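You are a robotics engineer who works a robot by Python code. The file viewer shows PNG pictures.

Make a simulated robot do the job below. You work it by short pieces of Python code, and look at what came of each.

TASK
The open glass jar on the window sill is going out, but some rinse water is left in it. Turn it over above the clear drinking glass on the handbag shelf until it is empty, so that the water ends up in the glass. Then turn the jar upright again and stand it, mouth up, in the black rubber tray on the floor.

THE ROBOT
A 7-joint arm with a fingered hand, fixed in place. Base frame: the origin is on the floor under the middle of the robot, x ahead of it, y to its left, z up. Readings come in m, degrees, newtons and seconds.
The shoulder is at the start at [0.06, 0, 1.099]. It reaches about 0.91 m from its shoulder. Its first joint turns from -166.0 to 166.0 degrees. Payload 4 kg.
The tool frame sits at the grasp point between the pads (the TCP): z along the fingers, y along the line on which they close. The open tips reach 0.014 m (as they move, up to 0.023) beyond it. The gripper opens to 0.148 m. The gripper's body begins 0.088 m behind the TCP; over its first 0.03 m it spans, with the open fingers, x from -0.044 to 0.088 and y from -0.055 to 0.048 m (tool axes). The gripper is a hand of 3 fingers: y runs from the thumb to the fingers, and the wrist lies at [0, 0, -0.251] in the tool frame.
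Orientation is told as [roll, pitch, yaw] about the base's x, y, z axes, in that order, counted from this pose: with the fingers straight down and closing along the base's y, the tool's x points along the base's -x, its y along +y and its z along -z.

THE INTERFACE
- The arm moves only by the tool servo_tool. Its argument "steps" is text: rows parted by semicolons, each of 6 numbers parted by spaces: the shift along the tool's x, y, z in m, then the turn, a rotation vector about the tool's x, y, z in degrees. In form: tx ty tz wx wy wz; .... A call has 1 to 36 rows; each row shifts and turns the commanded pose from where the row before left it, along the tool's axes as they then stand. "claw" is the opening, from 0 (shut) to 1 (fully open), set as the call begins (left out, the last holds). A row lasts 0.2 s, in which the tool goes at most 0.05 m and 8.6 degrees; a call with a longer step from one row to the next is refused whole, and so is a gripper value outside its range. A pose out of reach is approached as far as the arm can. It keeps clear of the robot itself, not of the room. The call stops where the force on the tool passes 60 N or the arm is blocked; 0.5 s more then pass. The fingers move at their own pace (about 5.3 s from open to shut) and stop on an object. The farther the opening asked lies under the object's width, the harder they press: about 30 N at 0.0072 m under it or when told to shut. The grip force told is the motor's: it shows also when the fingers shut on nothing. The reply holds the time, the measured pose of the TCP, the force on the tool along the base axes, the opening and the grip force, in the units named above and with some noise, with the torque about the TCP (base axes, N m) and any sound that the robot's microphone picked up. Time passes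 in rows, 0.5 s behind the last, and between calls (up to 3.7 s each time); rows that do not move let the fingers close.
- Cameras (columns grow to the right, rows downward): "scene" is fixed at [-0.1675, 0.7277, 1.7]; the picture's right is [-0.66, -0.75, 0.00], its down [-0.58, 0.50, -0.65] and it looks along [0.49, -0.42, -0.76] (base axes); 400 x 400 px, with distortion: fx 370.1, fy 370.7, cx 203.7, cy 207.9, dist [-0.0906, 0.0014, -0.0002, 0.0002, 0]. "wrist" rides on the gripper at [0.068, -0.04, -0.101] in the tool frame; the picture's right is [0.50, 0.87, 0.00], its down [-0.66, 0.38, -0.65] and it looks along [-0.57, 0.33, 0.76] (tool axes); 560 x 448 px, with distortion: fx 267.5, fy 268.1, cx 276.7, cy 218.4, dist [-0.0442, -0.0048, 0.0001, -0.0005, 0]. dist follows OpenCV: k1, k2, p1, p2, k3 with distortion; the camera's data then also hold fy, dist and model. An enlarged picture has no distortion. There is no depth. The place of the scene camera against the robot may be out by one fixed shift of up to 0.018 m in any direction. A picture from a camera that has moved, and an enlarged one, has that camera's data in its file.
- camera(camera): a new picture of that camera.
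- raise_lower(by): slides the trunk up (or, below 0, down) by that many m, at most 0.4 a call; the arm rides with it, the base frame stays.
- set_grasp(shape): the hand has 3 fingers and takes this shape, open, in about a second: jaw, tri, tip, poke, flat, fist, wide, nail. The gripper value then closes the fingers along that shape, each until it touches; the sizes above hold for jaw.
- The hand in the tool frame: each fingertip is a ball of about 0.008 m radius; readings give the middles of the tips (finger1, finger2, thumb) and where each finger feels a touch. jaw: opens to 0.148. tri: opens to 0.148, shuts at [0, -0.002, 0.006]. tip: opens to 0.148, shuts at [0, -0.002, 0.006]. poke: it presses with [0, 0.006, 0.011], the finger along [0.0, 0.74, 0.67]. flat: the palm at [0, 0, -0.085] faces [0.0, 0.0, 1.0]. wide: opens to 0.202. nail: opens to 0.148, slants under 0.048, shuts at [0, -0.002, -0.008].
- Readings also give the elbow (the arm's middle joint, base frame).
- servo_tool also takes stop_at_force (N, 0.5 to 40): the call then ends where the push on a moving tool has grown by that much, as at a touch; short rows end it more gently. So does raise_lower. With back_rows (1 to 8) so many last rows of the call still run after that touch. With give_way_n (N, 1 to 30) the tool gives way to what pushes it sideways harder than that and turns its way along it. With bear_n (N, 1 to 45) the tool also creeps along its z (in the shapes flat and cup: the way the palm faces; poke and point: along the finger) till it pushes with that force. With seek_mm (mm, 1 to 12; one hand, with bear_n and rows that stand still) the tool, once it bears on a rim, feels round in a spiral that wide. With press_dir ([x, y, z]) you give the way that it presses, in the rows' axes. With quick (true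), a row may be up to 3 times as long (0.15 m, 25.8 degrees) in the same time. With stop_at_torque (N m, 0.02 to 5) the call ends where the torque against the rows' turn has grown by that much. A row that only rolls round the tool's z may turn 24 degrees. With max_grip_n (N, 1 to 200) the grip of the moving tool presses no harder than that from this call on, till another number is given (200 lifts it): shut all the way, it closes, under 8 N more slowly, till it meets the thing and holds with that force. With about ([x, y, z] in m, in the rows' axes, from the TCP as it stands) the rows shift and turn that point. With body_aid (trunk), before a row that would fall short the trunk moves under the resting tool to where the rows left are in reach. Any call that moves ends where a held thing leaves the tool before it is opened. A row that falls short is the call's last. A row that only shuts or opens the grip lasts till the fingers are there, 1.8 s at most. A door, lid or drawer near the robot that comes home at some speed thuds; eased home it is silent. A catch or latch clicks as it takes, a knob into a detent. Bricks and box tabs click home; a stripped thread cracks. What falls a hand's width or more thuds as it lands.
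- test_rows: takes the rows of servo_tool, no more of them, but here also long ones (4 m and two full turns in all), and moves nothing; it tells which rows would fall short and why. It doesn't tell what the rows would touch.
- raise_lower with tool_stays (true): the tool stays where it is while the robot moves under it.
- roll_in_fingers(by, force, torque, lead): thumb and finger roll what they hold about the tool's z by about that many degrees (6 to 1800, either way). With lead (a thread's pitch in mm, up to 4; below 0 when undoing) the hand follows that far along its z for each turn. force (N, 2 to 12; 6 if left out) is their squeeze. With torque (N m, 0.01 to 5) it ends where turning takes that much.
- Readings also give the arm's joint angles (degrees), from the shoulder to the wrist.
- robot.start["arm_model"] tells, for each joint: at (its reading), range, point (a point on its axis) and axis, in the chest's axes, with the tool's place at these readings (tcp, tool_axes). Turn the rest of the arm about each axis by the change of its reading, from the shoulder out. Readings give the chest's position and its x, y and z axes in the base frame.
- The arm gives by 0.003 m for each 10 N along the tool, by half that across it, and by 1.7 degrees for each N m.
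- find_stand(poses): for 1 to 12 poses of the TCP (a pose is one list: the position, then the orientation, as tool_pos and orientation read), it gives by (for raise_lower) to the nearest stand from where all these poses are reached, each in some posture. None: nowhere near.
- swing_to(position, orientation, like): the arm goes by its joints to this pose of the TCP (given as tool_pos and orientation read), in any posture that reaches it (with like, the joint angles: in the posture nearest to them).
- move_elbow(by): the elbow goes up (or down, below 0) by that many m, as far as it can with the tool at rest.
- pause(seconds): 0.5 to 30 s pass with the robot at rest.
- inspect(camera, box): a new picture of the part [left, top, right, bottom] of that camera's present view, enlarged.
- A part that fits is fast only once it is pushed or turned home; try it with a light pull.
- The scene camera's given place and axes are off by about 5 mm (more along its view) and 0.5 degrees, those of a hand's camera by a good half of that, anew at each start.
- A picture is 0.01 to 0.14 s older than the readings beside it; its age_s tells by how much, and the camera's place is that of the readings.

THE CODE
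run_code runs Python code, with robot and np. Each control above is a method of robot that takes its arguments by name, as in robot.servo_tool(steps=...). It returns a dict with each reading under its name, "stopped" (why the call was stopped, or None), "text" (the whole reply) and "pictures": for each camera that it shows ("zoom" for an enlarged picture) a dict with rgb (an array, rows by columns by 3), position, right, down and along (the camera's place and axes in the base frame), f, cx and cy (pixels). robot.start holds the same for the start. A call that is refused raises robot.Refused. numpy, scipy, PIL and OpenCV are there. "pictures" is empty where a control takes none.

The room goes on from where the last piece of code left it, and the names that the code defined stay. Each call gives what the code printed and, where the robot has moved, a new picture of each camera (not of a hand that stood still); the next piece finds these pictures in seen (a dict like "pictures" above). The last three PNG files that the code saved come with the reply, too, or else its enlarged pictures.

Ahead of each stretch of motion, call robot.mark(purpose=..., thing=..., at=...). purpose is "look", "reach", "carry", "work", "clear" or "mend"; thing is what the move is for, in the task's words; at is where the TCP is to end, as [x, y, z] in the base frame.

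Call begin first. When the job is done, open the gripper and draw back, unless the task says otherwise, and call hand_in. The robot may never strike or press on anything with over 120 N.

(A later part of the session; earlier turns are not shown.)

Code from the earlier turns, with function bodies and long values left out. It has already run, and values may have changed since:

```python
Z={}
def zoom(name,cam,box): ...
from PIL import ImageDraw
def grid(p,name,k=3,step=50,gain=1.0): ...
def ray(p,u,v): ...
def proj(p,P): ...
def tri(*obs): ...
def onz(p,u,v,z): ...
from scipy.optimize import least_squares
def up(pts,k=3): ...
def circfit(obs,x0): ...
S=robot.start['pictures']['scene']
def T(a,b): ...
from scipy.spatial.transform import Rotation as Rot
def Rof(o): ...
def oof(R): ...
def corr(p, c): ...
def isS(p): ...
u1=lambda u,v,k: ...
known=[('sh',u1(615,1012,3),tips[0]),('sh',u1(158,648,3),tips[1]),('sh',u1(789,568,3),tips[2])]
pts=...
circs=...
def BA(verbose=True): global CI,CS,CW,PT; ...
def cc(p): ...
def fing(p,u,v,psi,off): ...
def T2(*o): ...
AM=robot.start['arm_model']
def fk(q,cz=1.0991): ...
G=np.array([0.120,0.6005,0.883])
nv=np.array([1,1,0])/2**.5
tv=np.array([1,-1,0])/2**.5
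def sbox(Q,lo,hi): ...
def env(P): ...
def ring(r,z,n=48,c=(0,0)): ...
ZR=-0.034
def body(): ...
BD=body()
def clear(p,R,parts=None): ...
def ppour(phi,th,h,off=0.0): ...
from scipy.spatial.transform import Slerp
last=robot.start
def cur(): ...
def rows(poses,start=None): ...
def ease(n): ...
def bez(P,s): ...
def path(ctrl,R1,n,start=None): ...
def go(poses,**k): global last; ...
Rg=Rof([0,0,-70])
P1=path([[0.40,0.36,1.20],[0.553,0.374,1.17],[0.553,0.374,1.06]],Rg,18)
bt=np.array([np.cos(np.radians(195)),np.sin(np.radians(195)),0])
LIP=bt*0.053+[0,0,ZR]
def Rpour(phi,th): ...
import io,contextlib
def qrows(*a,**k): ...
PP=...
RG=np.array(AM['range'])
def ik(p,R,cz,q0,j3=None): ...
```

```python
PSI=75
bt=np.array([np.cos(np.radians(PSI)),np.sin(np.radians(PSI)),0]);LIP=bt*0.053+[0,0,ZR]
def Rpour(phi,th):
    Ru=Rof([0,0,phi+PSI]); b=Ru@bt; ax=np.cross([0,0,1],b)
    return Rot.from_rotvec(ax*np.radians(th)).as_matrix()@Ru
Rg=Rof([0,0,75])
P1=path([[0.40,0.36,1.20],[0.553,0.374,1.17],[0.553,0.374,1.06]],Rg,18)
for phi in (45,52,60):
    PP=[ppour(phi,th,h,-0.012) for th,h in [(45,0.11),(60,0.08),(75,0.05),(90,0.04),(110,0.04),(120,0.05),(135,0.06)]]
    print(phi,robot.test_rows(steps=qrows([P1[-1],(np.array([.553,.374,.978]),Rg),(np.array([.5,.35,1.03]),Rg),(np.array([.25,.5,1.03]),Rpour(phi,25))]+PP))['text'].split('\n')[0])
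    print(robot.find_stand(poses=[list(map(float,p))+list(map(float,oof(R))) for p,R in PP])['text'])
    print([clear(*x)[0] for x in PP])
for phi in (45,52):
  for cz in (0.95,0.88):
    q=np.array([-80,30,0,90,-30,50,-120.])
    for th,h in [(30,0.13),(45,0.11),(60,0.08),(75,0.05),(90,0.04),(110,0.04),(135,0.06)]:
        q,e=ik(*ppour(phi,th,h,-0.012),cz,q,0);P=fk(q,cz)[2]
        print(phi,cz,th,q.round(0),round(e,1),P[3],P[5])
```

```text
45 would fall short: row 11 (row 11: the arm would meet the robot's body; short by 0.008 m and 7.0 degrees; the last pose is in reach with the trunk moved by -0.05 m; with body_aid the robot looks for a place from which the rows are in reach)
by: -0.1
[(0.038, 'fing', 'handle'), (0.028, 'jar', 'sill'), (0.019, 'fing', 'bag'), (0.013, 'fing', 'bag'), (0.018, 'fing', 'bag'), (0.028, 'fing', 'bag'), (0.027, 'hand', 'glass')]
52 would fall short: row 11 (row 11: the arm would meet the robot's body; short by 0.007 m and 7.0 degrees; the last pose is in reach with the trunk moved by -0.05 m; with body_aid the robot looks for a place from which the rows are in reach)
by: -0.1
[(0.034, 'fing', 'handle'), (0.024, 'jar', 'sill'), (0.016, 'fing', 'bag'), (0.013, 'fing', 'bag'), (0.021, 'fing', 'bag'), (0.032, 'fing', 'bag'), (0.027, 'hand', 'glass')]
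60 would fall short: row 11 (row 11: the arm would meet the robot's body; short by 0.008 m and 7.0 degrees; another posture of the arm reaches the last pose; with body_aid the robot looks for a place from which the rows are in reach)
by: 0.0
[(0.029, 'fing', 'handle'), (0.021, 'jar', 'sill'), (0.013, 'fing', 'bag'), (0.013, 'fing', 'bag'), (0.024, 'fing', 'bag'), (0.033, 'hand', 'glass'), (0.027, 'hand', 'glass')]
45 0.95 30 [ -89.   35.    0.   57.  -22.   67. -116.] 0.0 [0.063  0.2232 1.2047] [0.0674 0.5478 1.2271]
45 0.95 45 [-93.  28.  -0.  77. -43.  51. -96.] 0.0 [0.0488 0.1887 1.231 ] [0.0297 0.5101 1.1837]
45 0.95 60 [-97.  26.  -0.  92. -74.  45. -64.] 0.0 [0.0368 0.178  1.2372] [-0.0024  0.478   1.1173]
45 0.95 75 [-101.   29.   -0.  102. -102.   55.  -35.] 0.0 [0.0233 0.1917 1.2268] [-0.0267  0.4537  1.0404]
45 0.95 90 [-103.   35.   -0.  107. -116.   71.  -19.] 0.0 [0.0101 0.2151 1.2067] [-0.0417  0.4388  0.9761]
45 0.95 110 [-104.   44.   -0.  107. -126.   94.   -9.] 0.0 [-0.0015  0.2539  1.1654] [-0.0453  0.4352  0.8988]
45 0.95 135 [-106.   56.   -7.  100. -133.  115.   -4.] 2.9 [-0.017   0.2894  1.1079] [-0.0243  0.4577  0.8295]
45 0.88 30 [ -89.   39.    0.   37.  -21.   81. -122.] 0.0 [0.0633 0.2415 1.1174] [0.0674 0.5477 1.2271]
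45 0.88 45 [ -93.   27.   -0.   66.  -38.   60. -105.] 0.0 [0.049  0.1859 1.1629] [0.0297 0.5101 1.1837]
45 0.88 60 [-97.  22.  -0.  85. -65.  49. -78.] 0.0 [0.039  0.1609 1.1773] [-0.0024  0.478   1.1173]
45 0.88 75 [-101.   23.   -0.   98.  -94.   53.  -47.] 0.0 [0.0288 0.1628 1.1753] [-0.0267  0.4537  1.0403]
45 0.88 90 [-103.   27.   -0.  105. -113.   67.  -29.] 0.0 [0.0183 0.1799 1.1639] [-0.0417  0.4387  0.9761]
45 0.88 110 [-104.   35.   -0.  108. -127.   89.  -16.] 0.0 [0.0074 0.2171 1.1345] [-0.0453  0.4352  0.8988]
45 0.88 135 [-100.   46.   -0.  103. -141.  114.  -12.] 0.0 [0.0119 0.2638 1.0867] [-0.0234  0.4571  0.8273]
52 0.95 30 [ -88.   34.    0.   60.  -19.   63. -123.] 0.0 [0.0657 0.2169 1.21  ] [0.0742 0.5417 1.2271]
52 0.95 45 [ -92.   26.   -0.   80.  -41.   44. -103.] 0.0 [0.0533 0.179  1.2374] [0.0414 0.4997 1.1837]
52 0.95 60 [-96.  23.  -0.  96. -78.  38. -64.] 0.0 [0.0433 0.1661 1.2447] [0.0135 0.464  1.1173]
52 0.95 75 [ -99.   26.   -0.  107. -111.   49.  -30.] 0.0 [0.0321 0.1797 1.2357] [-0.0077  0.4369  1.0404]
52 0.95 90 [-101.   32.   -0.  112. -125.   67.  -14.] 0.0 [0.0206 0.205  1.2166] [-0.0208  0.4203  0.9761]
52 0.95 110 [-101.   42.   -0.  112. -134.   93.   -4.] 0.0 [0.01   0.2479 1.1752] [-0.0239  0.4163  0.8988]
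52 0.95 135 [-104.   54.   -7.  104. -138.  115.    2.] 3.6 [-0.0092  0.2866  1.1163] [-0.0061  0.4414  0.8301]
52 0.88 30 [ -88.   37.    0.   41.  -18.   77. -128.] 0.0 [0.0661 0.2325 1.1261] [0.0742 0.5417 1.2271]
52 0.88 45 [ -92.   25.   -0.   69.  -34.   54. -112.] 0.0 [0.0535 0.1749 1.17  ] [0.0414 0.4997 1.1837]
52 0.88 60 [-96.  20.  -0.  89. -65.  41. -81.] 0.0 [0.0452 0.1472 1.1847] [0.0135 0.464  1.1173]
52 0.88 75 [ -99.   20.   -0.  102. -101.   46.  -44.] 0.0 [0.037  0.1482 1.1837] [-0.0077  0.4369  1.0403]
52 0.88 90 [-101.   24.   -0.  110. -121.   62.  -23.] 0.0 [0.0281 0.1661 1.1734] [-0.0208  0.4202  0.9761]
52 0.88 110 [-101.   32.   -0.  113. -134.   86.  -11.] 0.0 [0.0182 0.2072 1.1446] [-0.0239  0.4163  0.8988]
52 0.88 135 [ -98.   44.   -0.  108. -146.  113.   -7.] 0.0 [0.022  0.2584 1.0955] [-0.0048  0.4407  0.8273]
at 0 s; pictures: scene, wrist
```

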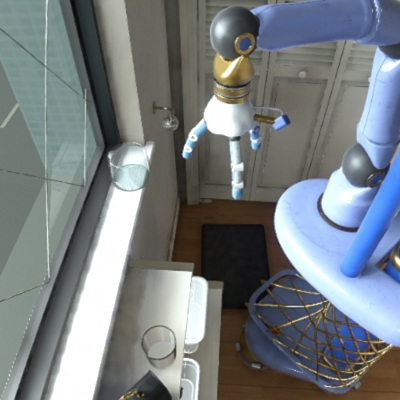

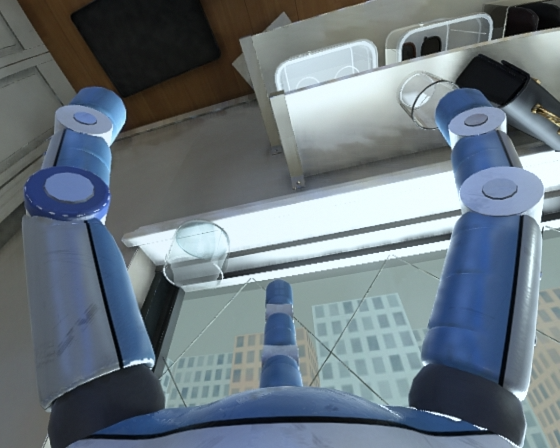

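```python
P1=path([[0.36,0.355,1.19],[0.54,0.373,1.13],[0.553,0.374,1.055]],Rg,17)
t=robot.test_rows(steps=rows(P1))['text'];print(t)
print([tuple(p.round(3)) for p,R in P1[7:]])
if t.startswith('every'):
    robot.mark(purpose='reach',thing='open glass jar',at=[0.553,0.374,0.978])
    go(P1,claw=1.0)
    Z['W2']=robot.camera(camera='wrist')['pictures']['wrist']
    zoom('sj2','scene',[70,100,180,210])
    grid(Z['W2'],'a.png',3);grid(Z['sj2'],'b.png',3)
```

```text
rows 17 max [0.042 6.911]
every row is in reach
fingertips at the last pose, as now bent (base frame): [[0.495, 0.316, 1.051], [0.532, 0.453, 1.051], [0.632, 0.352, 1.052]]
[(np.float64(0.412), np.float64(0.361), np.float64(1.161)), (np.float64(0.449), np.float64(0.364), np.float64(1.146)), (np.float64(0.482), np.float64(0.367), np.float64(1.13)), (np.float64(0.508), np.float64(0.37), np.float64(1.113)), (np.float64(0.527), np.float64(0.372), np.float64(1.098)), (np.float64(0.54), np.float64(0.373), np.float64(1.084)), (np.float64(0.547), np.float64(0.373), np.float64(1.072)), (np.float64(0.551), np.float64(0.374), np.float64(1.063)), (np.float64(0.553), np.float64(0.374), np.float64(1.057)), (np.float64(0.553), np.float64(0.374), np.float64(1.055))]
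rows 17 max [0.042 6.911]
time_s: 3.9
tool_pos: [0.5544, 0.374, 1.0565]
orientation: [0.2, -0.1, 74.7]
contact_force: [-0.1, -0.4, -0.6]
torque: [-0.02, 0.02, 0.01]
grip_width: 0.1479
grip_force: 0.1
shape: jaw
fingertips: [[0.0708, 0.041, 0.0056], [-0.0711, 0.0405, 0.0064], [0.0005, -0.082, 0.0065]]
joint angles: [-34.0, 54.9, 10.2, 34.0, -8.2, 91.4, -125.0]
elbow: [0.3026, 0.1729, 1.2621]
joints allow a turn about the tool's z of: [310.0, -50.0]
trunk travel left (down, up): [-0.534, 0.056]
chest position: [0.0002, 0.0001, 1.0991]
chest axes: [[1.0, 0.0, -0.0003], [0.0, 1.0, -0.0003], [0.0003, 0.0003, 1.0]] 
stopped None
sj2 (400, 400, 3) {'position': array([-0.1675,  0.7277,  1.7   ]), 'right': array([-0.6571, -0.7538,  0.    ]), 'down': array([-0.5754,  0.5016, -0.646 ]), 'along': array([ 0.487 , -0.4245, -0.7633]), 'f': 1312.3, 'cx': 483.9, 'cy': 391.0, 'age_s': 0.102}
at 4 s; pictures: scene, wrist, sj2.png, a.png, b.png
```

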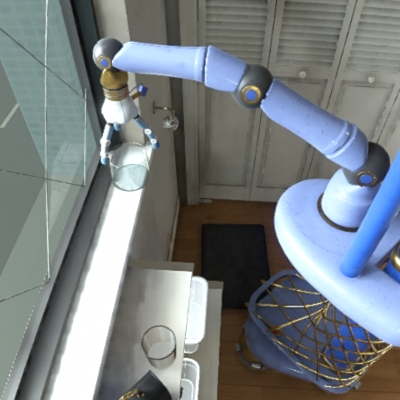

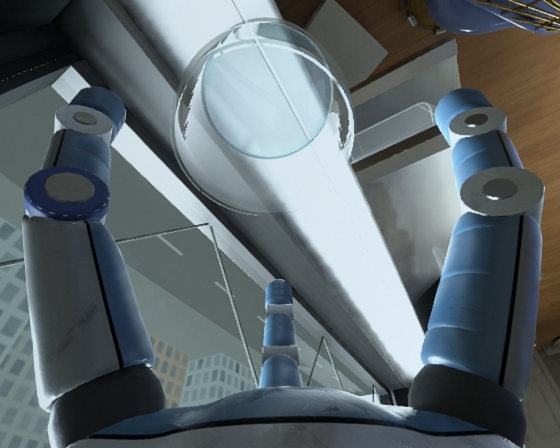

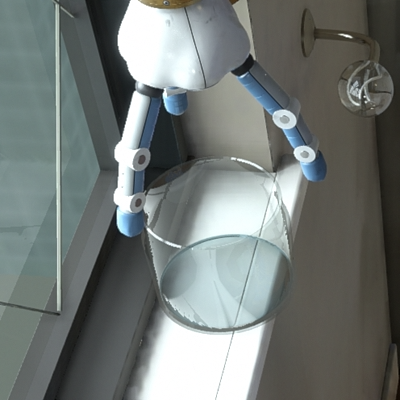

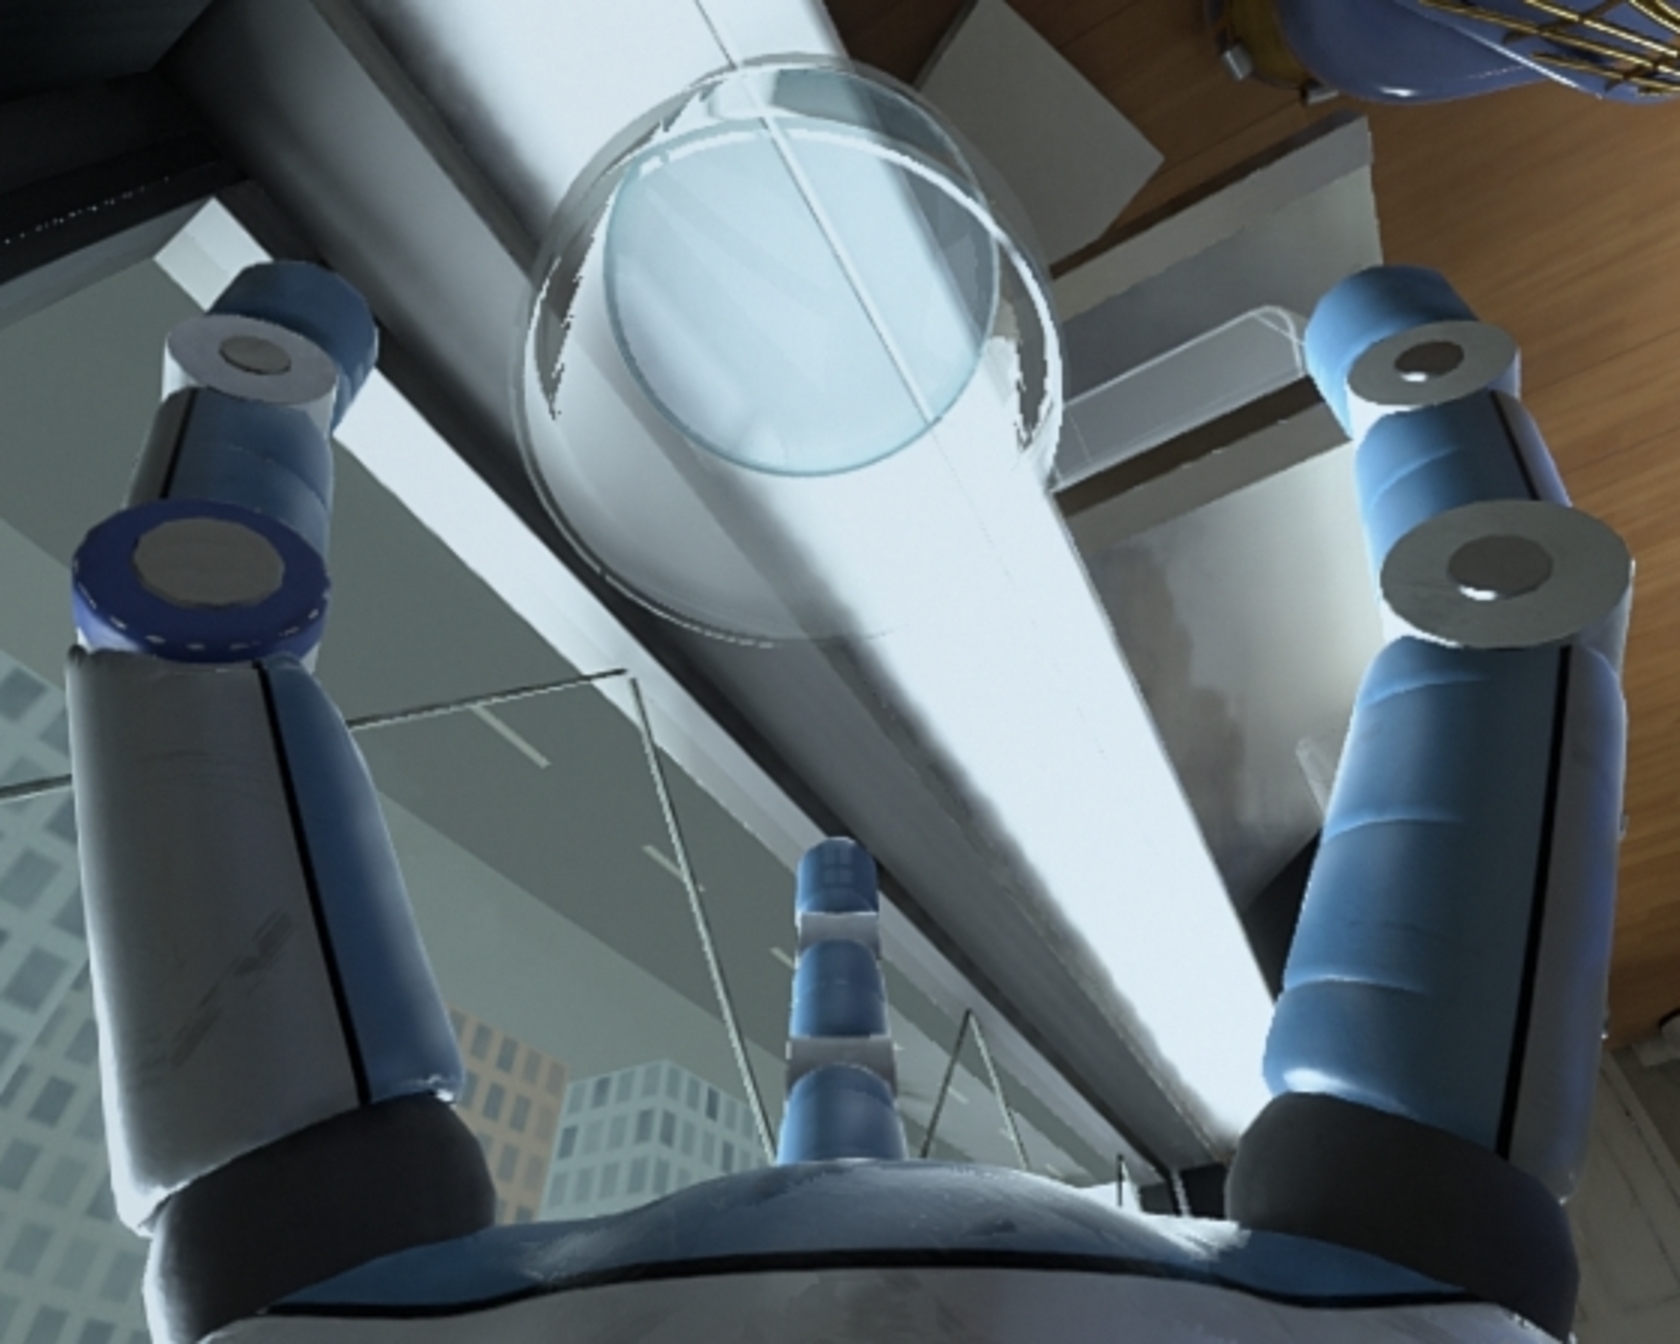

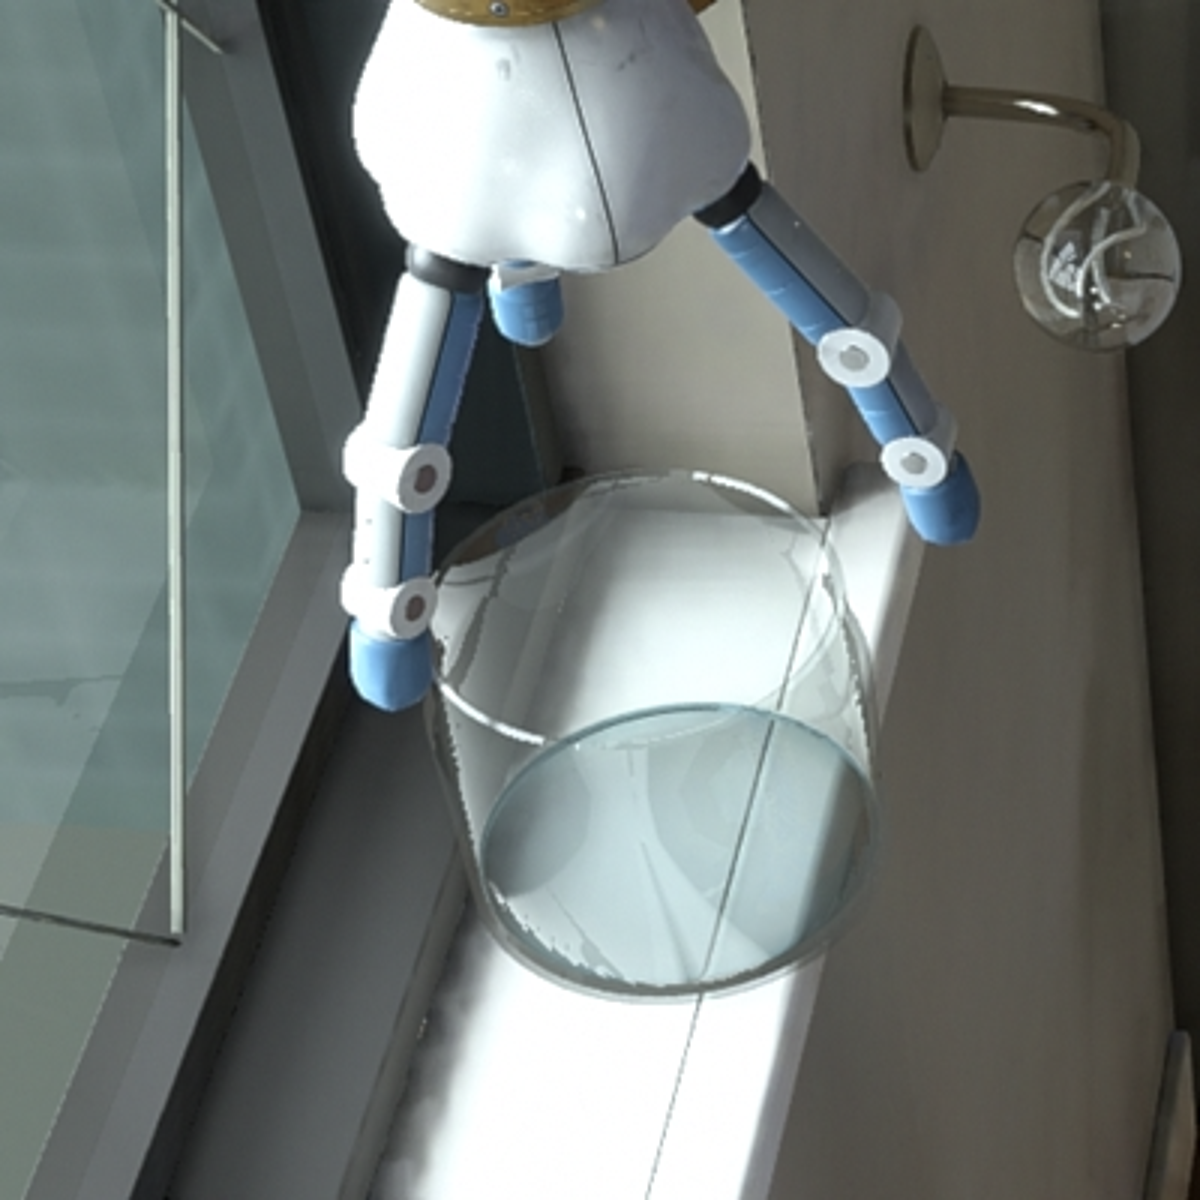

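```python
p,R=cur();tips2=np.array(last['fingertips'])@R.T+p
known+=[('sj2',u1(943,510,3),tips2[0]),('sj2',u1(390,674,3),tips2[1]),('sj2',u1(528,313,3),tips2[2])]
circs['jrim'].append(('W2',up([(514,400),(535,500),(600,583),(680,628),(770,646),(1058,440),(1060,350),(1030,265),(970,190),(880,135),(790,117),(700,128),(640,157),(540,290)])))
circs['jwat'].append(('W2',up([(604,270),(625,360),(700,447),(810,477),(900,448),(970,375),(999,270),(630,175)])))
pts['pane'].append(('W2',u1(154,258,3)));pts['frame'].append(('W2',u1(215,197,3)));pts['lo1'].append(('W2',u1(1368,118,3)))
BA()
```

```text
rms 0.5336413008620516 CS [ 0.0038  0.0027 -0.0095] [ 0.0977  0.092  -0.1358] CW [-0.0003  0.0014  0.0028] [ 0.0712 -0.0478  0.1634]
sillc [0.6653 0.2531 0.9036] [0.003  0.0012 0.0027]
frame [0.7098 0.3734 0.9429] [0.0014 0.0009 0.0015]
pane [0.7288 0.3919 0.9428] [0.0014 0.001  0.0015]
sh1 [0.2733 0.3734 0.7823] [0.001  0.0008 0.0025]
sh2 [0.253  0.3941 0.7825] [0.0009 0.0008 0.0025]
lo1 [0.2436 0.273  0.5952] [0.0009 0.0009 0.0019]
lo2 [0.2227 0.2941 0.596 ] [0.0011 0.0011 0.0038]
bag [0.0714 0.6625 0.913 ] [0.0008 0.0011 0.0017]
jrim [0.5636 0.373  1.0051 0.0559] [0.001  0.0007 0.0012 0.0002]
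jwat [0.5639 0.3727 0.9178 0.056 ] [0.0012 0.0008 0.0015 0.0004]
jbase [0.5653 0.3725 0.9109 0.0588] [0.0028 0.001  0.0035 0.0013]
grim [0.1211 0.605  0.8729 0.0403] [0.0007 0.0009 0.0017 0.0002]
gbase [0.1207 0.6052 0.7845 0.0354] [0.0011 0.0013 0.0056 0.0015]
at 4 s; pictures: none, as the robot has not moved
```

```python
robot.mark(purpose='reach',thing='open glass jar',at=[0.5636,0.373,0.969])
P2=path([[0.563,0.373,1.03],[0.5638,0.373,1.0],[0.5638,0.373,0.969]],Rg,7)
t=robot.test_rows(steps=rows(P2))['text'];print(t)
if t.startswith('every'):
    go(P2)
    Z['W3']=robot.camera(camera='wrist')['pictures']['wrist']
    zoom('sj3','scene',[85,115,175,205])
    def overlay(n,name,rings,k=3):
        im=grid(Z[n],name,k);d=ImageDraw.Draw(im)
        for P in rings:
            for u,v in (proj(cc(Z[n]),P)+.5)*k-.5: d.ellipse([u-2,v-2,u+2,v+2],fill='red')
        im.save(name)
    c=CI['jrim']
    overlay('W3','a.png',[ring(c[3],c[2],48,c[:2])]);grid(Z['sj3'],'b.png',2)
```

```text
rows 7 max [0.02  0.083]
every row is in reach
fingertips at the last pose, as now bent (base frame): [[0.505, 0.314, 0.964], [0.541, 0.451, 0.964], [0.642, 0.351, 0.964]]
rows 7 max [0.02  0.083]
time_s: 5.5
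tool_pos: [0.5625, 0.3742, 0.9685]
orientation: [-0.2, 0.2, 75.2]
contact_force: [0.2, -0.1, -0.3]
torque: [0.0, 0.0, 0.04]
grip_width: 0.1479
grip_force: 0.1
shape: jaw
fingertips: [[0.0708, 0.041, 0.0056], [-0.0711, 0.0405, 0.0064], [0.0005, -0.082, 0.0065]]
joint angles: [-32.8, 57.0, 10.2, 45.8, -9.1, 77.7, -124.8]
elbow: [0.309, 0.1701, 1.254]
joints allow a turn about the tool's z of: [320.0, -50.0]
trunk travel left (down, up): [-0.534, 0.056]
chest position: [0.0, 0.0, 1.0991]
chest axes: [[1.0, 0.0, -0.0001], [0.0, 1.0, -0.0002], [0.0001, 0.0002, 1.0]] 
stopped None
sj3 (400, 400, 3) {'position': array([-0.1675,  0.7277,  1.7   ]), 'right': array([-0.6571, -0.7538,  0.    ]), 'down': array([-0.5754,  0.5016, -0.646 ]), 'along': array([ 0.487 , -0.4245, -0.7633]), 'f': 1612.3, 'cx': 525.1, 'cy': 411.3, 'age_s': 0.1}
at 6 s; pictures: scene, wrist, sj3.png, a.png, b.png
```

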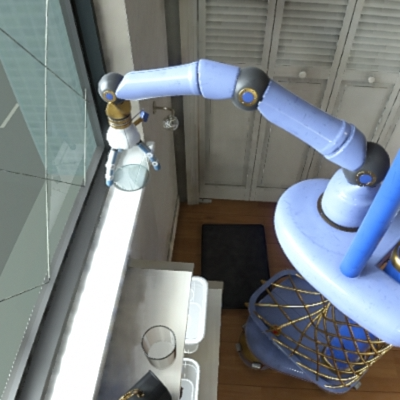

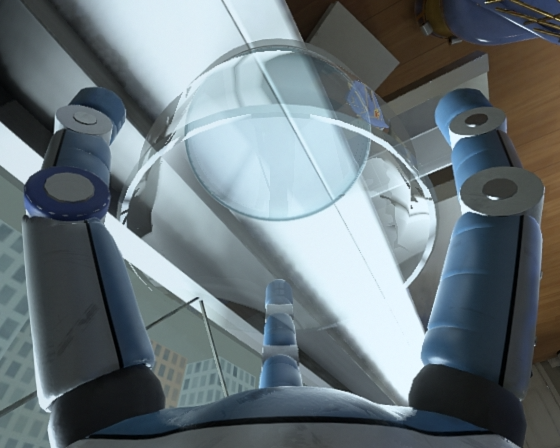

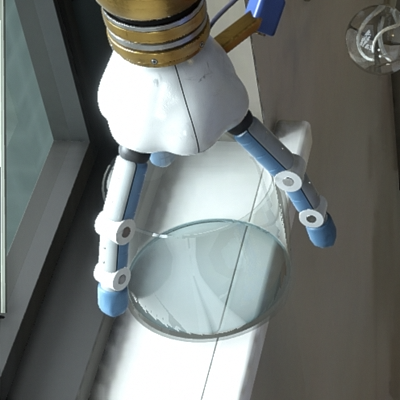

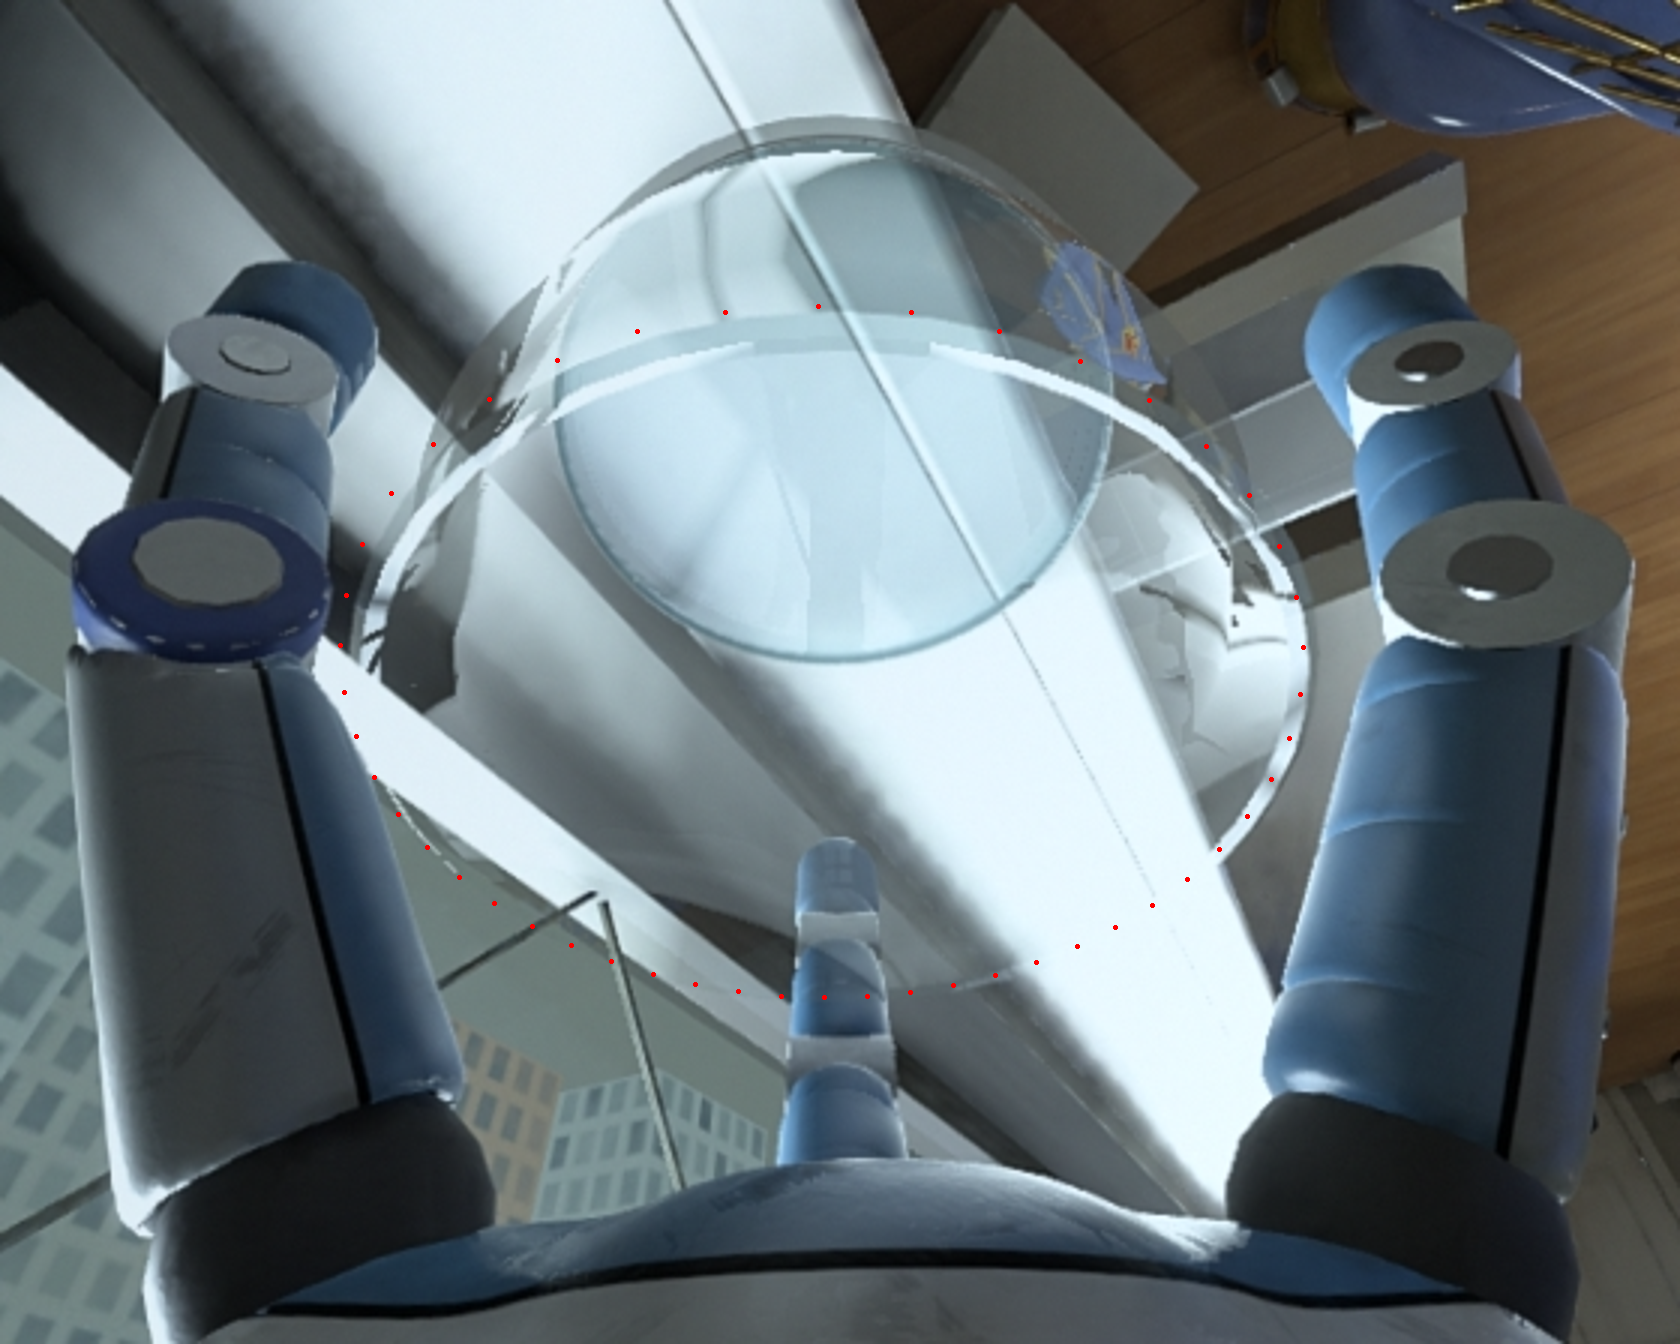

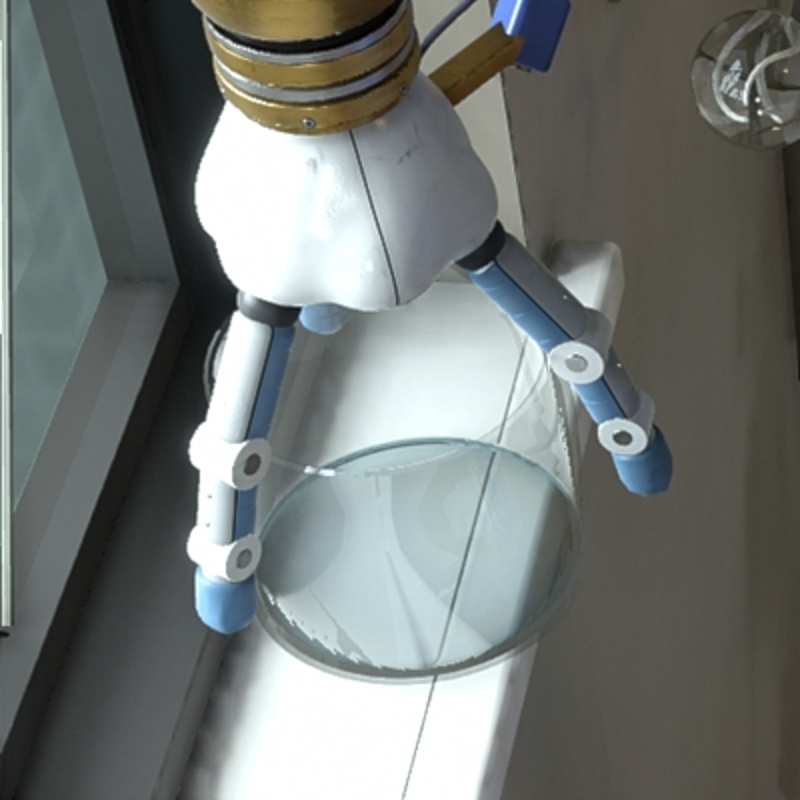

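```python
robot.mark(purpose='reach',thing='open glass jar',at=[0.5636,0.373,0.978])
last=robot.servo_tool(steps='0 0 -0.005 0 0 0; 0 0 -0.004 0 0 0',claw=0.89,max_grip_n=25);print(last['text'])
zoom('sj4','scene',[85,115,175,205]);grid(Z['sj4'],'b.png',2)
```

```text
time_s: 6.4
tool_pos: [0.5628, 0.3723, 0.9772]
orientation: [-0.4, 0.1, 75.2]
contact_force: [0.3, 0.1, 0.0]
torque: [0.02, -0.01, 0.02]
grip_width: 0.1337
grip_force: 13.5
shape: jaw
fingertips: [[0.0583, 0.0333, 0.0088], [-0.0586, 0.0335, 0.0076], [-0.0005, -0.0695, 0.0088]]
touch: [[0.0515, 0.03, 0.0087], -, -]
joint angles: [-32.8, 56.8, 10.3, 44.4, -9.1, 79.2, -125.0]
elbow: [0.309, 0.1701, 1.254]
joints allow a turn about the tool's z of: [320.0, -50.0]
trunk travel left (down, up): [-0.534, 0.056]
chest position: [0.0, 0.0, 1.0991]
chest axes: [[1.0, 0.0, -0.0001], [0.0, 1.0, -0.0002], [0.0001, 0.0002, 1.0]]
sj4 (400, 400, 3) {'position': array([-0.1675,  0.7277,  1.7   ]), 'right': array([-0.6571, -0.7538,  0.    ]), 'down': array([-0.5754,  0.5016, -0.646 ]), 'along': array([ 0.487 , -0.4245, -0.7633]), 'f': 1612.3, 'cx': 525.1, 'cy': 411.3, 'age_s': 0.119}
at 6 s; pictures: scene, wrist, sj4.png, b.png
```

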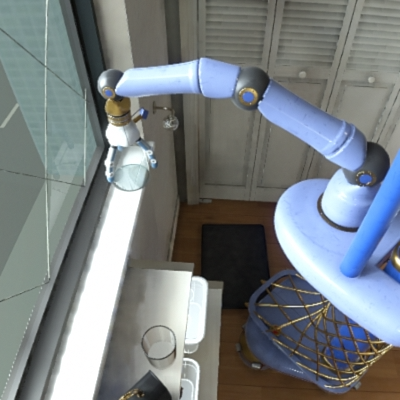

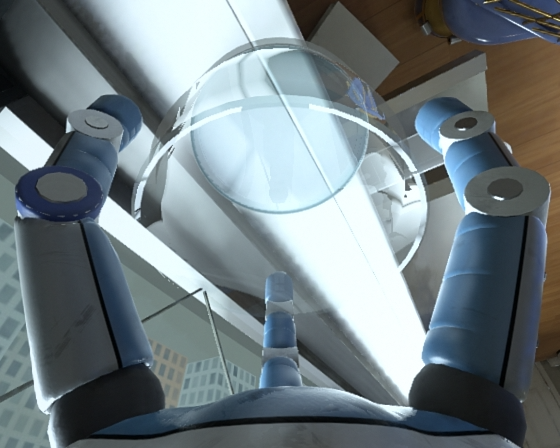

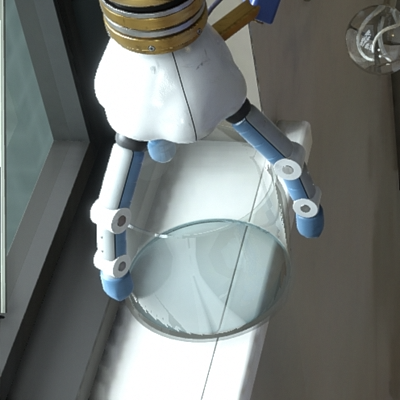

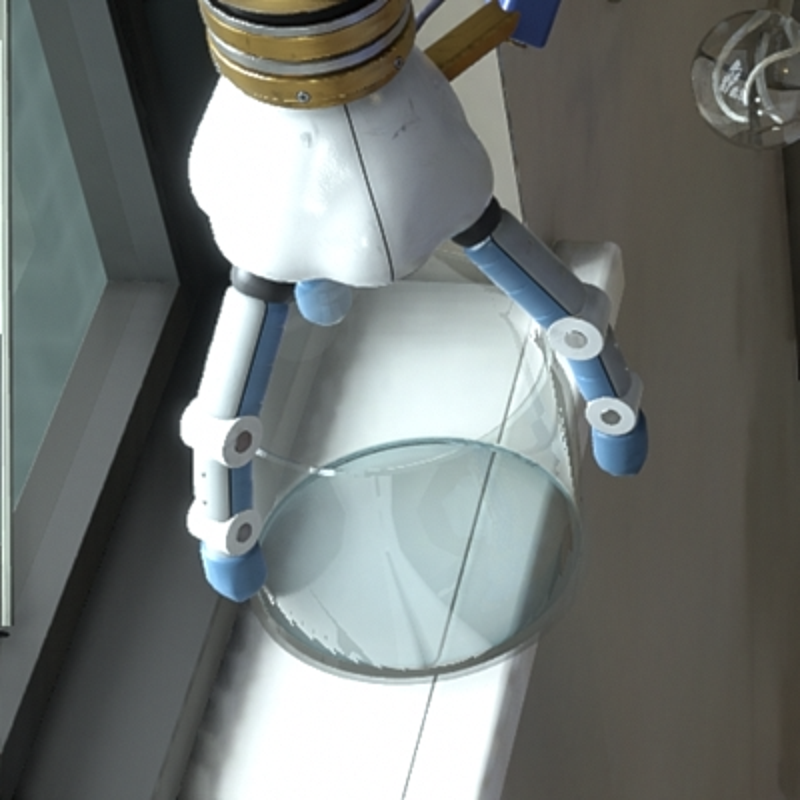

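```python
last=robot.servo_tool(steps='0 0 0 0 0 0; 0 0 0 0 0 0; 0 0 0 0 0 0',claw=0.0,max_grip_n=28);print(last['text'])
Z['W5']=last['pictures']['wrist']; grasp=dict(last)
```

```text
time_s: 8.1
tool_pos: [0.5631, 0.3719, 0.9772]
orientation: [-0.4, 0.1, 75.2]
contact_force: [0.9, -1.1, -0.1]
mean force: [0.61, -0.31, -0.09]
torque: [-0.05, -0.02, 0.02]
grip_width: 0.1147
grip_force: 28.0
shape: jaw
fingertips: [[0.0569, 0.0315, 0.0083], [-0.0542, 0.0321, 0.0073], [-0.0008, -0.0623, 0.0059]]
touch: [[0.0524, 0.0315, 0.0068], [-0.0508, 0.0303, 0.0074], [0.0001, -0.0579, 0.0039]]
joint angles: [-32.8, 56.9, 10.2, 44.4, -9.1, 79.2, -125.0]
elbow: [0.309, 0.1701, 1.254]
joints allow a turn about the tool's z of: [320.0, -50.0]
trunk travel left (down, up): [-0.534, 0.056]
chest position: [0.0001, -0.0001, 1.0991]
chest axes: [[1.0, 0.0, -0.0002], [0.0, 1.0, -0.0001], [0.0002, 0.0001, 1.0]]
Traceback (most recent call last):
  File "code19", line 3, in <module>
    Z['W5']=last['pictures']['wrist']; grasp=dict(last)
            ~~~~~~~~~~~~~~~~^^^^^^^^^
KeyError: 'wrist'
at 8 s; pictures: scene, wrist
```

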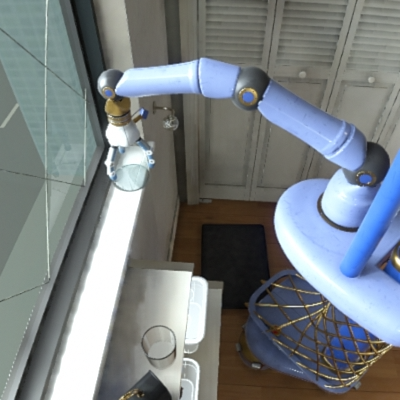

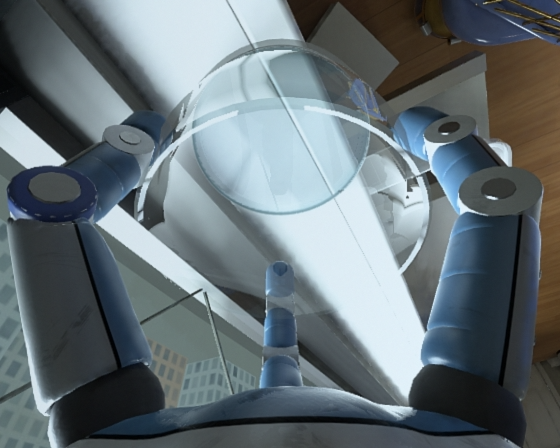

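```python
grasp=dict(last);Z['W5']=seen['wrist']
robot.mark(purpose='carry',thing='open glass jar',at=[0.25,0.52,1.03])
P3=path([[0.563,0.372,0.995],[0.560,0.371,1.012]],Rg,5)
go(P3)
Z['W6']=robot.camera(camera='wrist')['pictures']['wrist'];grid(Z['W6'],'a.png',3)
```

```text
rows 5 max [0.011 0.142]
time_s: 9.4
tool_pos: [0.5601, 0.3697, 1.0133]
orientation: [0.1, -0.1, 75.0]
contact_force: [0.0, 0.3, -3.6]
torque: [0.03, 0.04, 0.01]
grip_width: 0.1146
grip_force: 27.9
shape: jaw
fingertips: [[0.0569, 0.0315, 0.0083], [-0.0542, 0.0321, 0.0073], [-0.0008, -0.0623, 0.0059]]
touch: [[0.0516, 0.031, 0.0071], [-0.0508, 0.0304, 0.0066], [0.0006, -0.0579, 0.0048]]
joint angles: [-32.7, 55.3, 10.8, 41.0, -8.8, 84.2, -125.4]
elbow: [0.3088, 0.1649, 1.2639]
joints allow a turn about the tool's z of: [310.0, -50.0]
trunk travel left (down, up): [-0.534, 0.056]
chest position: [0.0003, 0.0001, 1.0991]
chest axes: [[1.0, 0.0, -0.0004], [0.0, 1.0, -0.0003], [0.0004, 0.0003, 1.0]] 
stopped None
at 9 s; pictures: scene, wrist, a.png
```

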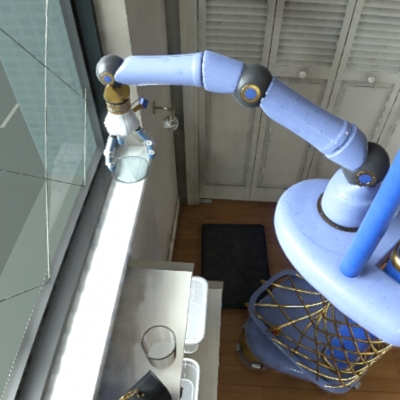

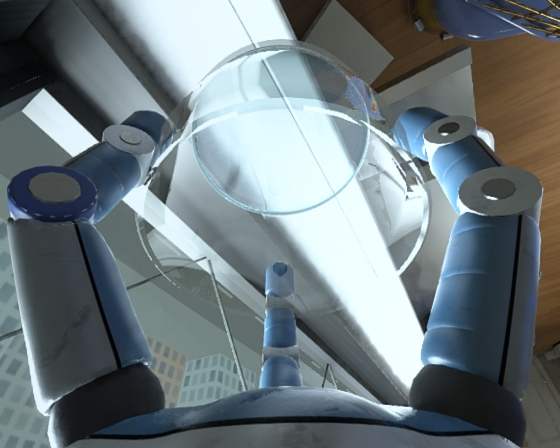

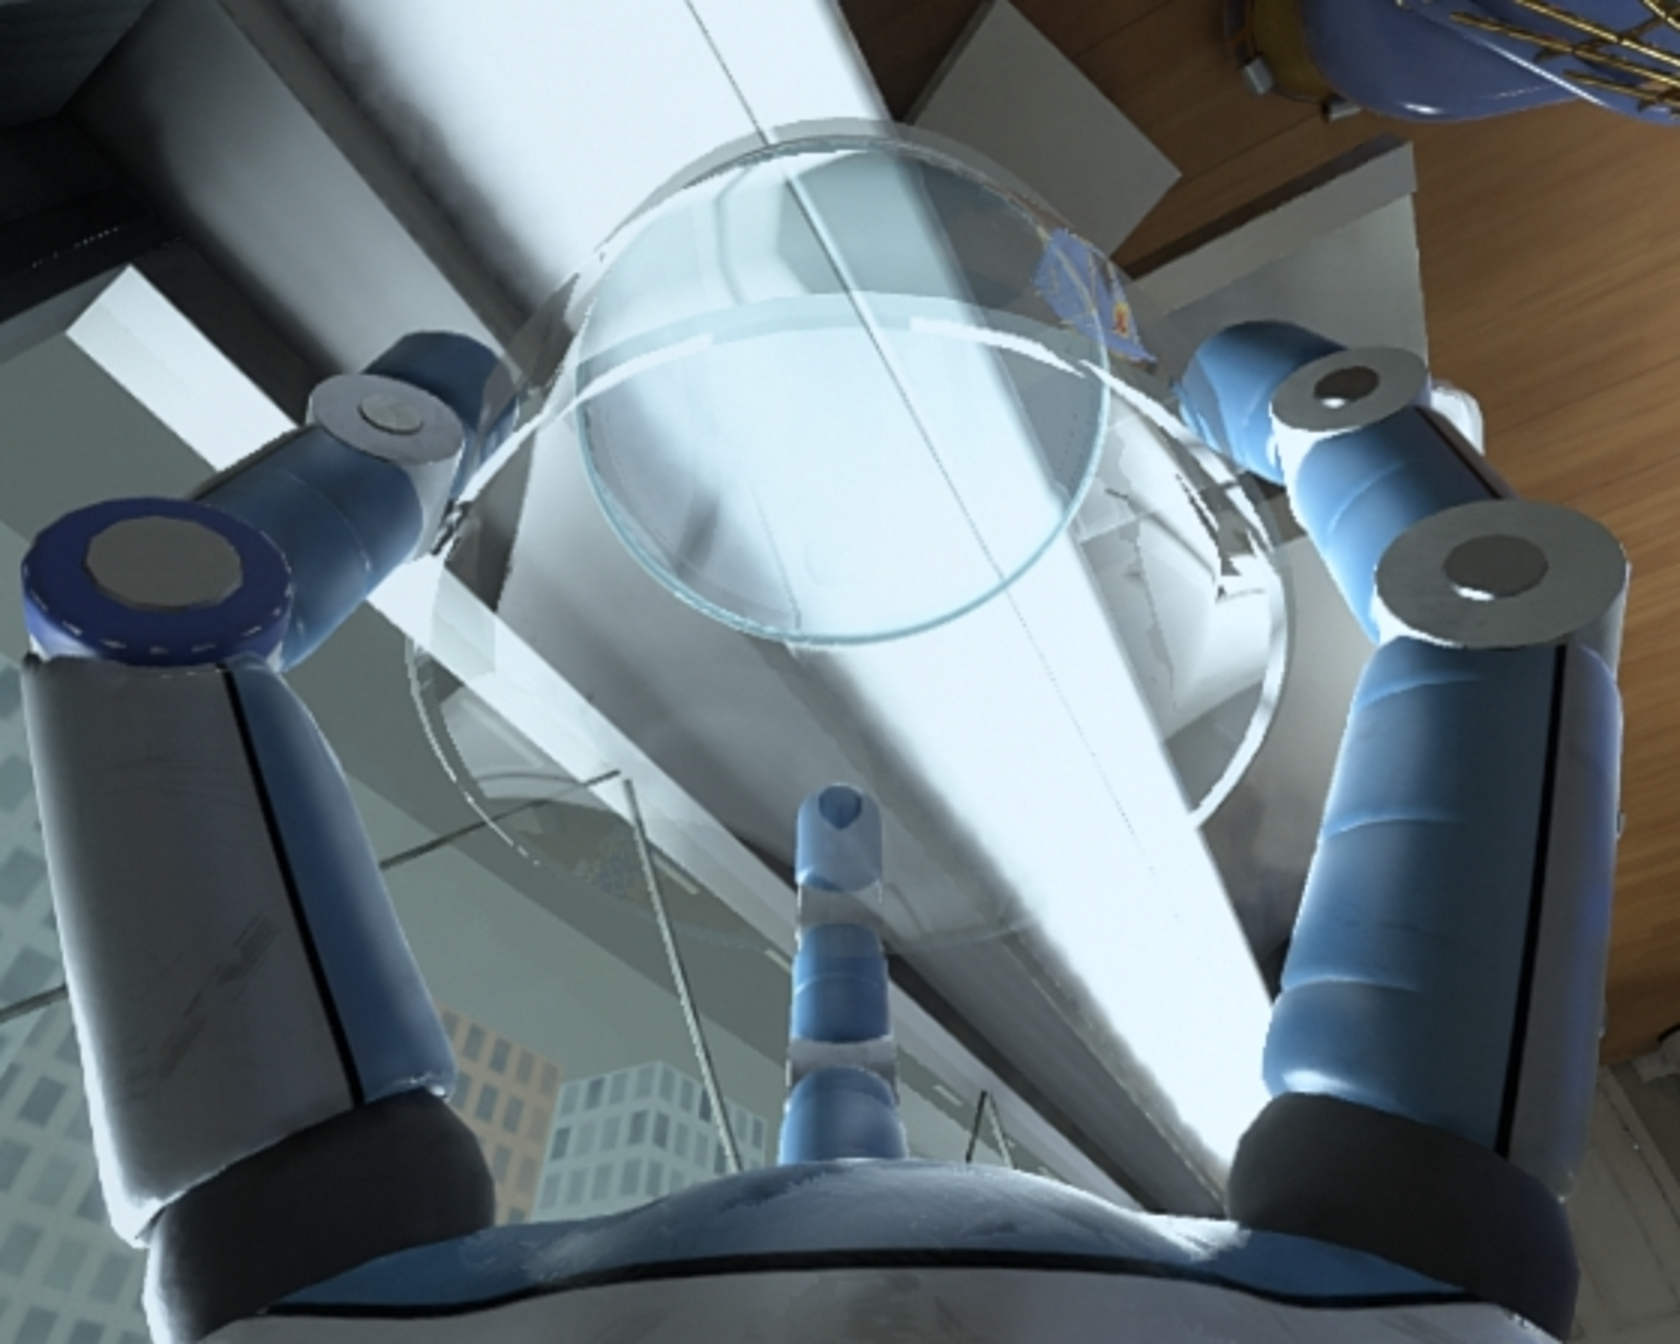

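```python
G=np.array([0.121,0.605,0.873])
def env(P):
    Q=np.stack([P@nv,P@tv,P[:,2]],1)
    d=np.stack([np.hypot(P[:,0]-G[0],P[:,1]-G[1])-0.0405,P[:,2]-G[2],0.78-P[:,2]],1)
    return {'sill':sbox(Q,[0.620,-2,0.865],[0.9,0.32,0.904]),'wall':sbox(Q,[0.648,-2,0],[0.9,2,0.904]),'jamb':sbox(Q,[0.648,0.29,0],[0.9,2,3]),
      'frame':sbox(Q,[0.715,-2,0.9],[0.9,0.3,0.925]),'pane':sbox(Q,[0.765,-2,0.9],[0.9,0.3,3]),
      'shelf':sbox(Q,[0.456,-2,0.745],[0.65,-0.07,0.785]),'low':sbox(Q,[0.364,-2,0.55],[0.65,-0.02,0.6]),'boxes':sbox(Q,[0.40,-2,0.6],[0.65,-0.05,0.71]),
      'bag':np.minimum(sbox(P,[-0.005,0.66,0.78],[0.073,0.83,0.916]),sbox(P,[0.01,0.66,0.78],[0.062,0.83,0.928])),'handle':sbox(P,[0.025,0.695,0.9],[0.052,0.80,0.985]),
      'glass':np.linalg.norm(np.maximum(d,0),axis=1)+np.minimum(d.max(1),0)}
ZR=-0.0275
def body():
    B={}
    B['jar']=(np.vstack([ring(0.056,ZR),ring(0.056,ZR+.01)]+[ring(0.060,ZR+h) for h in np.linspace(0.024,0.1015,9)])+[0.001,0.001,0],0)
    f=[]
    for psi in (30,150,270):
        for z in np.linspace(-0.092,0.008,12):
            r=np.interp(z,[-0.092,-0.05,-0.018,0.008],[0.035,0.066,0.068,0.064]);f.append([r*np.cos(np.radians(psi)),r*np.sin(np.radians(psi)),z])
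    B['fing']=(np.array(f),0.012)
    B['hand']=(np.vstack([ring(0.05,z) for z in np.linspace(-0.085,-0.3,12)]),0)
    B['cam']=(np.array([[0.075,-0.044,-0.11]]),0.025)
    return B
BD=body(); LIP=bt*0.054+[0.001,0.001,ZR]
PHI=45
for th,h in [(30,0.125),(45,0.10),(60,0.075),(70,0.055),(75,0.05),(80,0.045),(90,0.04),(110,0.04),(120,0.045),(135,0.055)]:
    x=ppour(PHI,th,h,-0.012);print(th,x[0],clear(*x)[:3])
P4=path([[0.47,0.37,1.02],[0.33,0.44,1.015],[0.235,0.53,1.005]],Rpour(PHI,20),22)
print(min(clear(*x)[0] for x in P4))
t=robot.test_rows(steps=rows(P4))['text'];print(t)
if t.startswith('every') and min(clear(*x)[0][0] for x in P4)>0.02:
    robot.mark(purpose='carry',thing='open glass jar',at=[0.235,0.53,1.005])
    go(P4)
    Z['W7']=robot.camera(camera='wrist')['pictures']['wrist'];overlay('W7','a.png',[ring(0.0403,G[2],24,G[:2])])
```

```text
30 [0.1556 0.6406 1.0018] [(0.034, 'jar', 'glass'), (0.039, 'jar', 'sill'), (0.04, 'fing', 'handle')]
45 [0.1534 0.6384 0.9926] [(0.028, 'jar', 'glass'), (0.031, 'jar', 'sill'), (0.035, 'fing', 'handle')]
60 [0.1484 0.6334 0.9821] [(0.023, 'jar', 'sill'), (0.033, 'jar', 'glass'), (0.034, 'fing', 'handle')]
70 [0.1436 0.6286 0.9705] [(0.018, 'jar', 'sill'), (0.025, 'fing', 'bag'), (0.028, 'jar', 'glass')]
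75 [0.1409 0.6259 0.9692] [(0.018, 'jar', 'sill'), (0.022, 'fing', 'bag'), (0.029, 'jar', 'glass')]
80 [0.1379 0.6229 0.9676] [(0.018, 'fing', 'bag'), (0.018, 'jar', 'sill'), (0.029, 'jar', 'glass')]
90 [0.1315 0.6165 0.9682] [(0.015, 'fing', 'bag'), (0.017, 'jar', 'sill'), (0.03, 'jar', 'bag')]
110 [0.1169 0.6019 0.9743] [(0.019, 'fing', 'bag'), (0.032, 'fing', 'glass'), (0.033, 'jar', 'bag')]
120 [0.1093 0.5943 0.9796] [(0.024, 'fing', 'bag'), (0.032, 'hand', 'glass'), (0.033, 'fing', 'glass')]
135 [0.0982 0.5832 0.9865] [(0.024, 'hand', 'glass'), (0.033, 'fing', 'bag'), (0.034, 'fing', 'glass')]
(0.015, 'jar', 'frame')
rows 22 max [0.028 3.49 ]
every row is in reach
fingertips at the last pose, as now bent (base frame): [[0.239, 0.471, 0.982], [0.182, 0.566, 0.993], [0.287, 0.562, 1.02]]
at 9 s; pictures: scene, wrist
```

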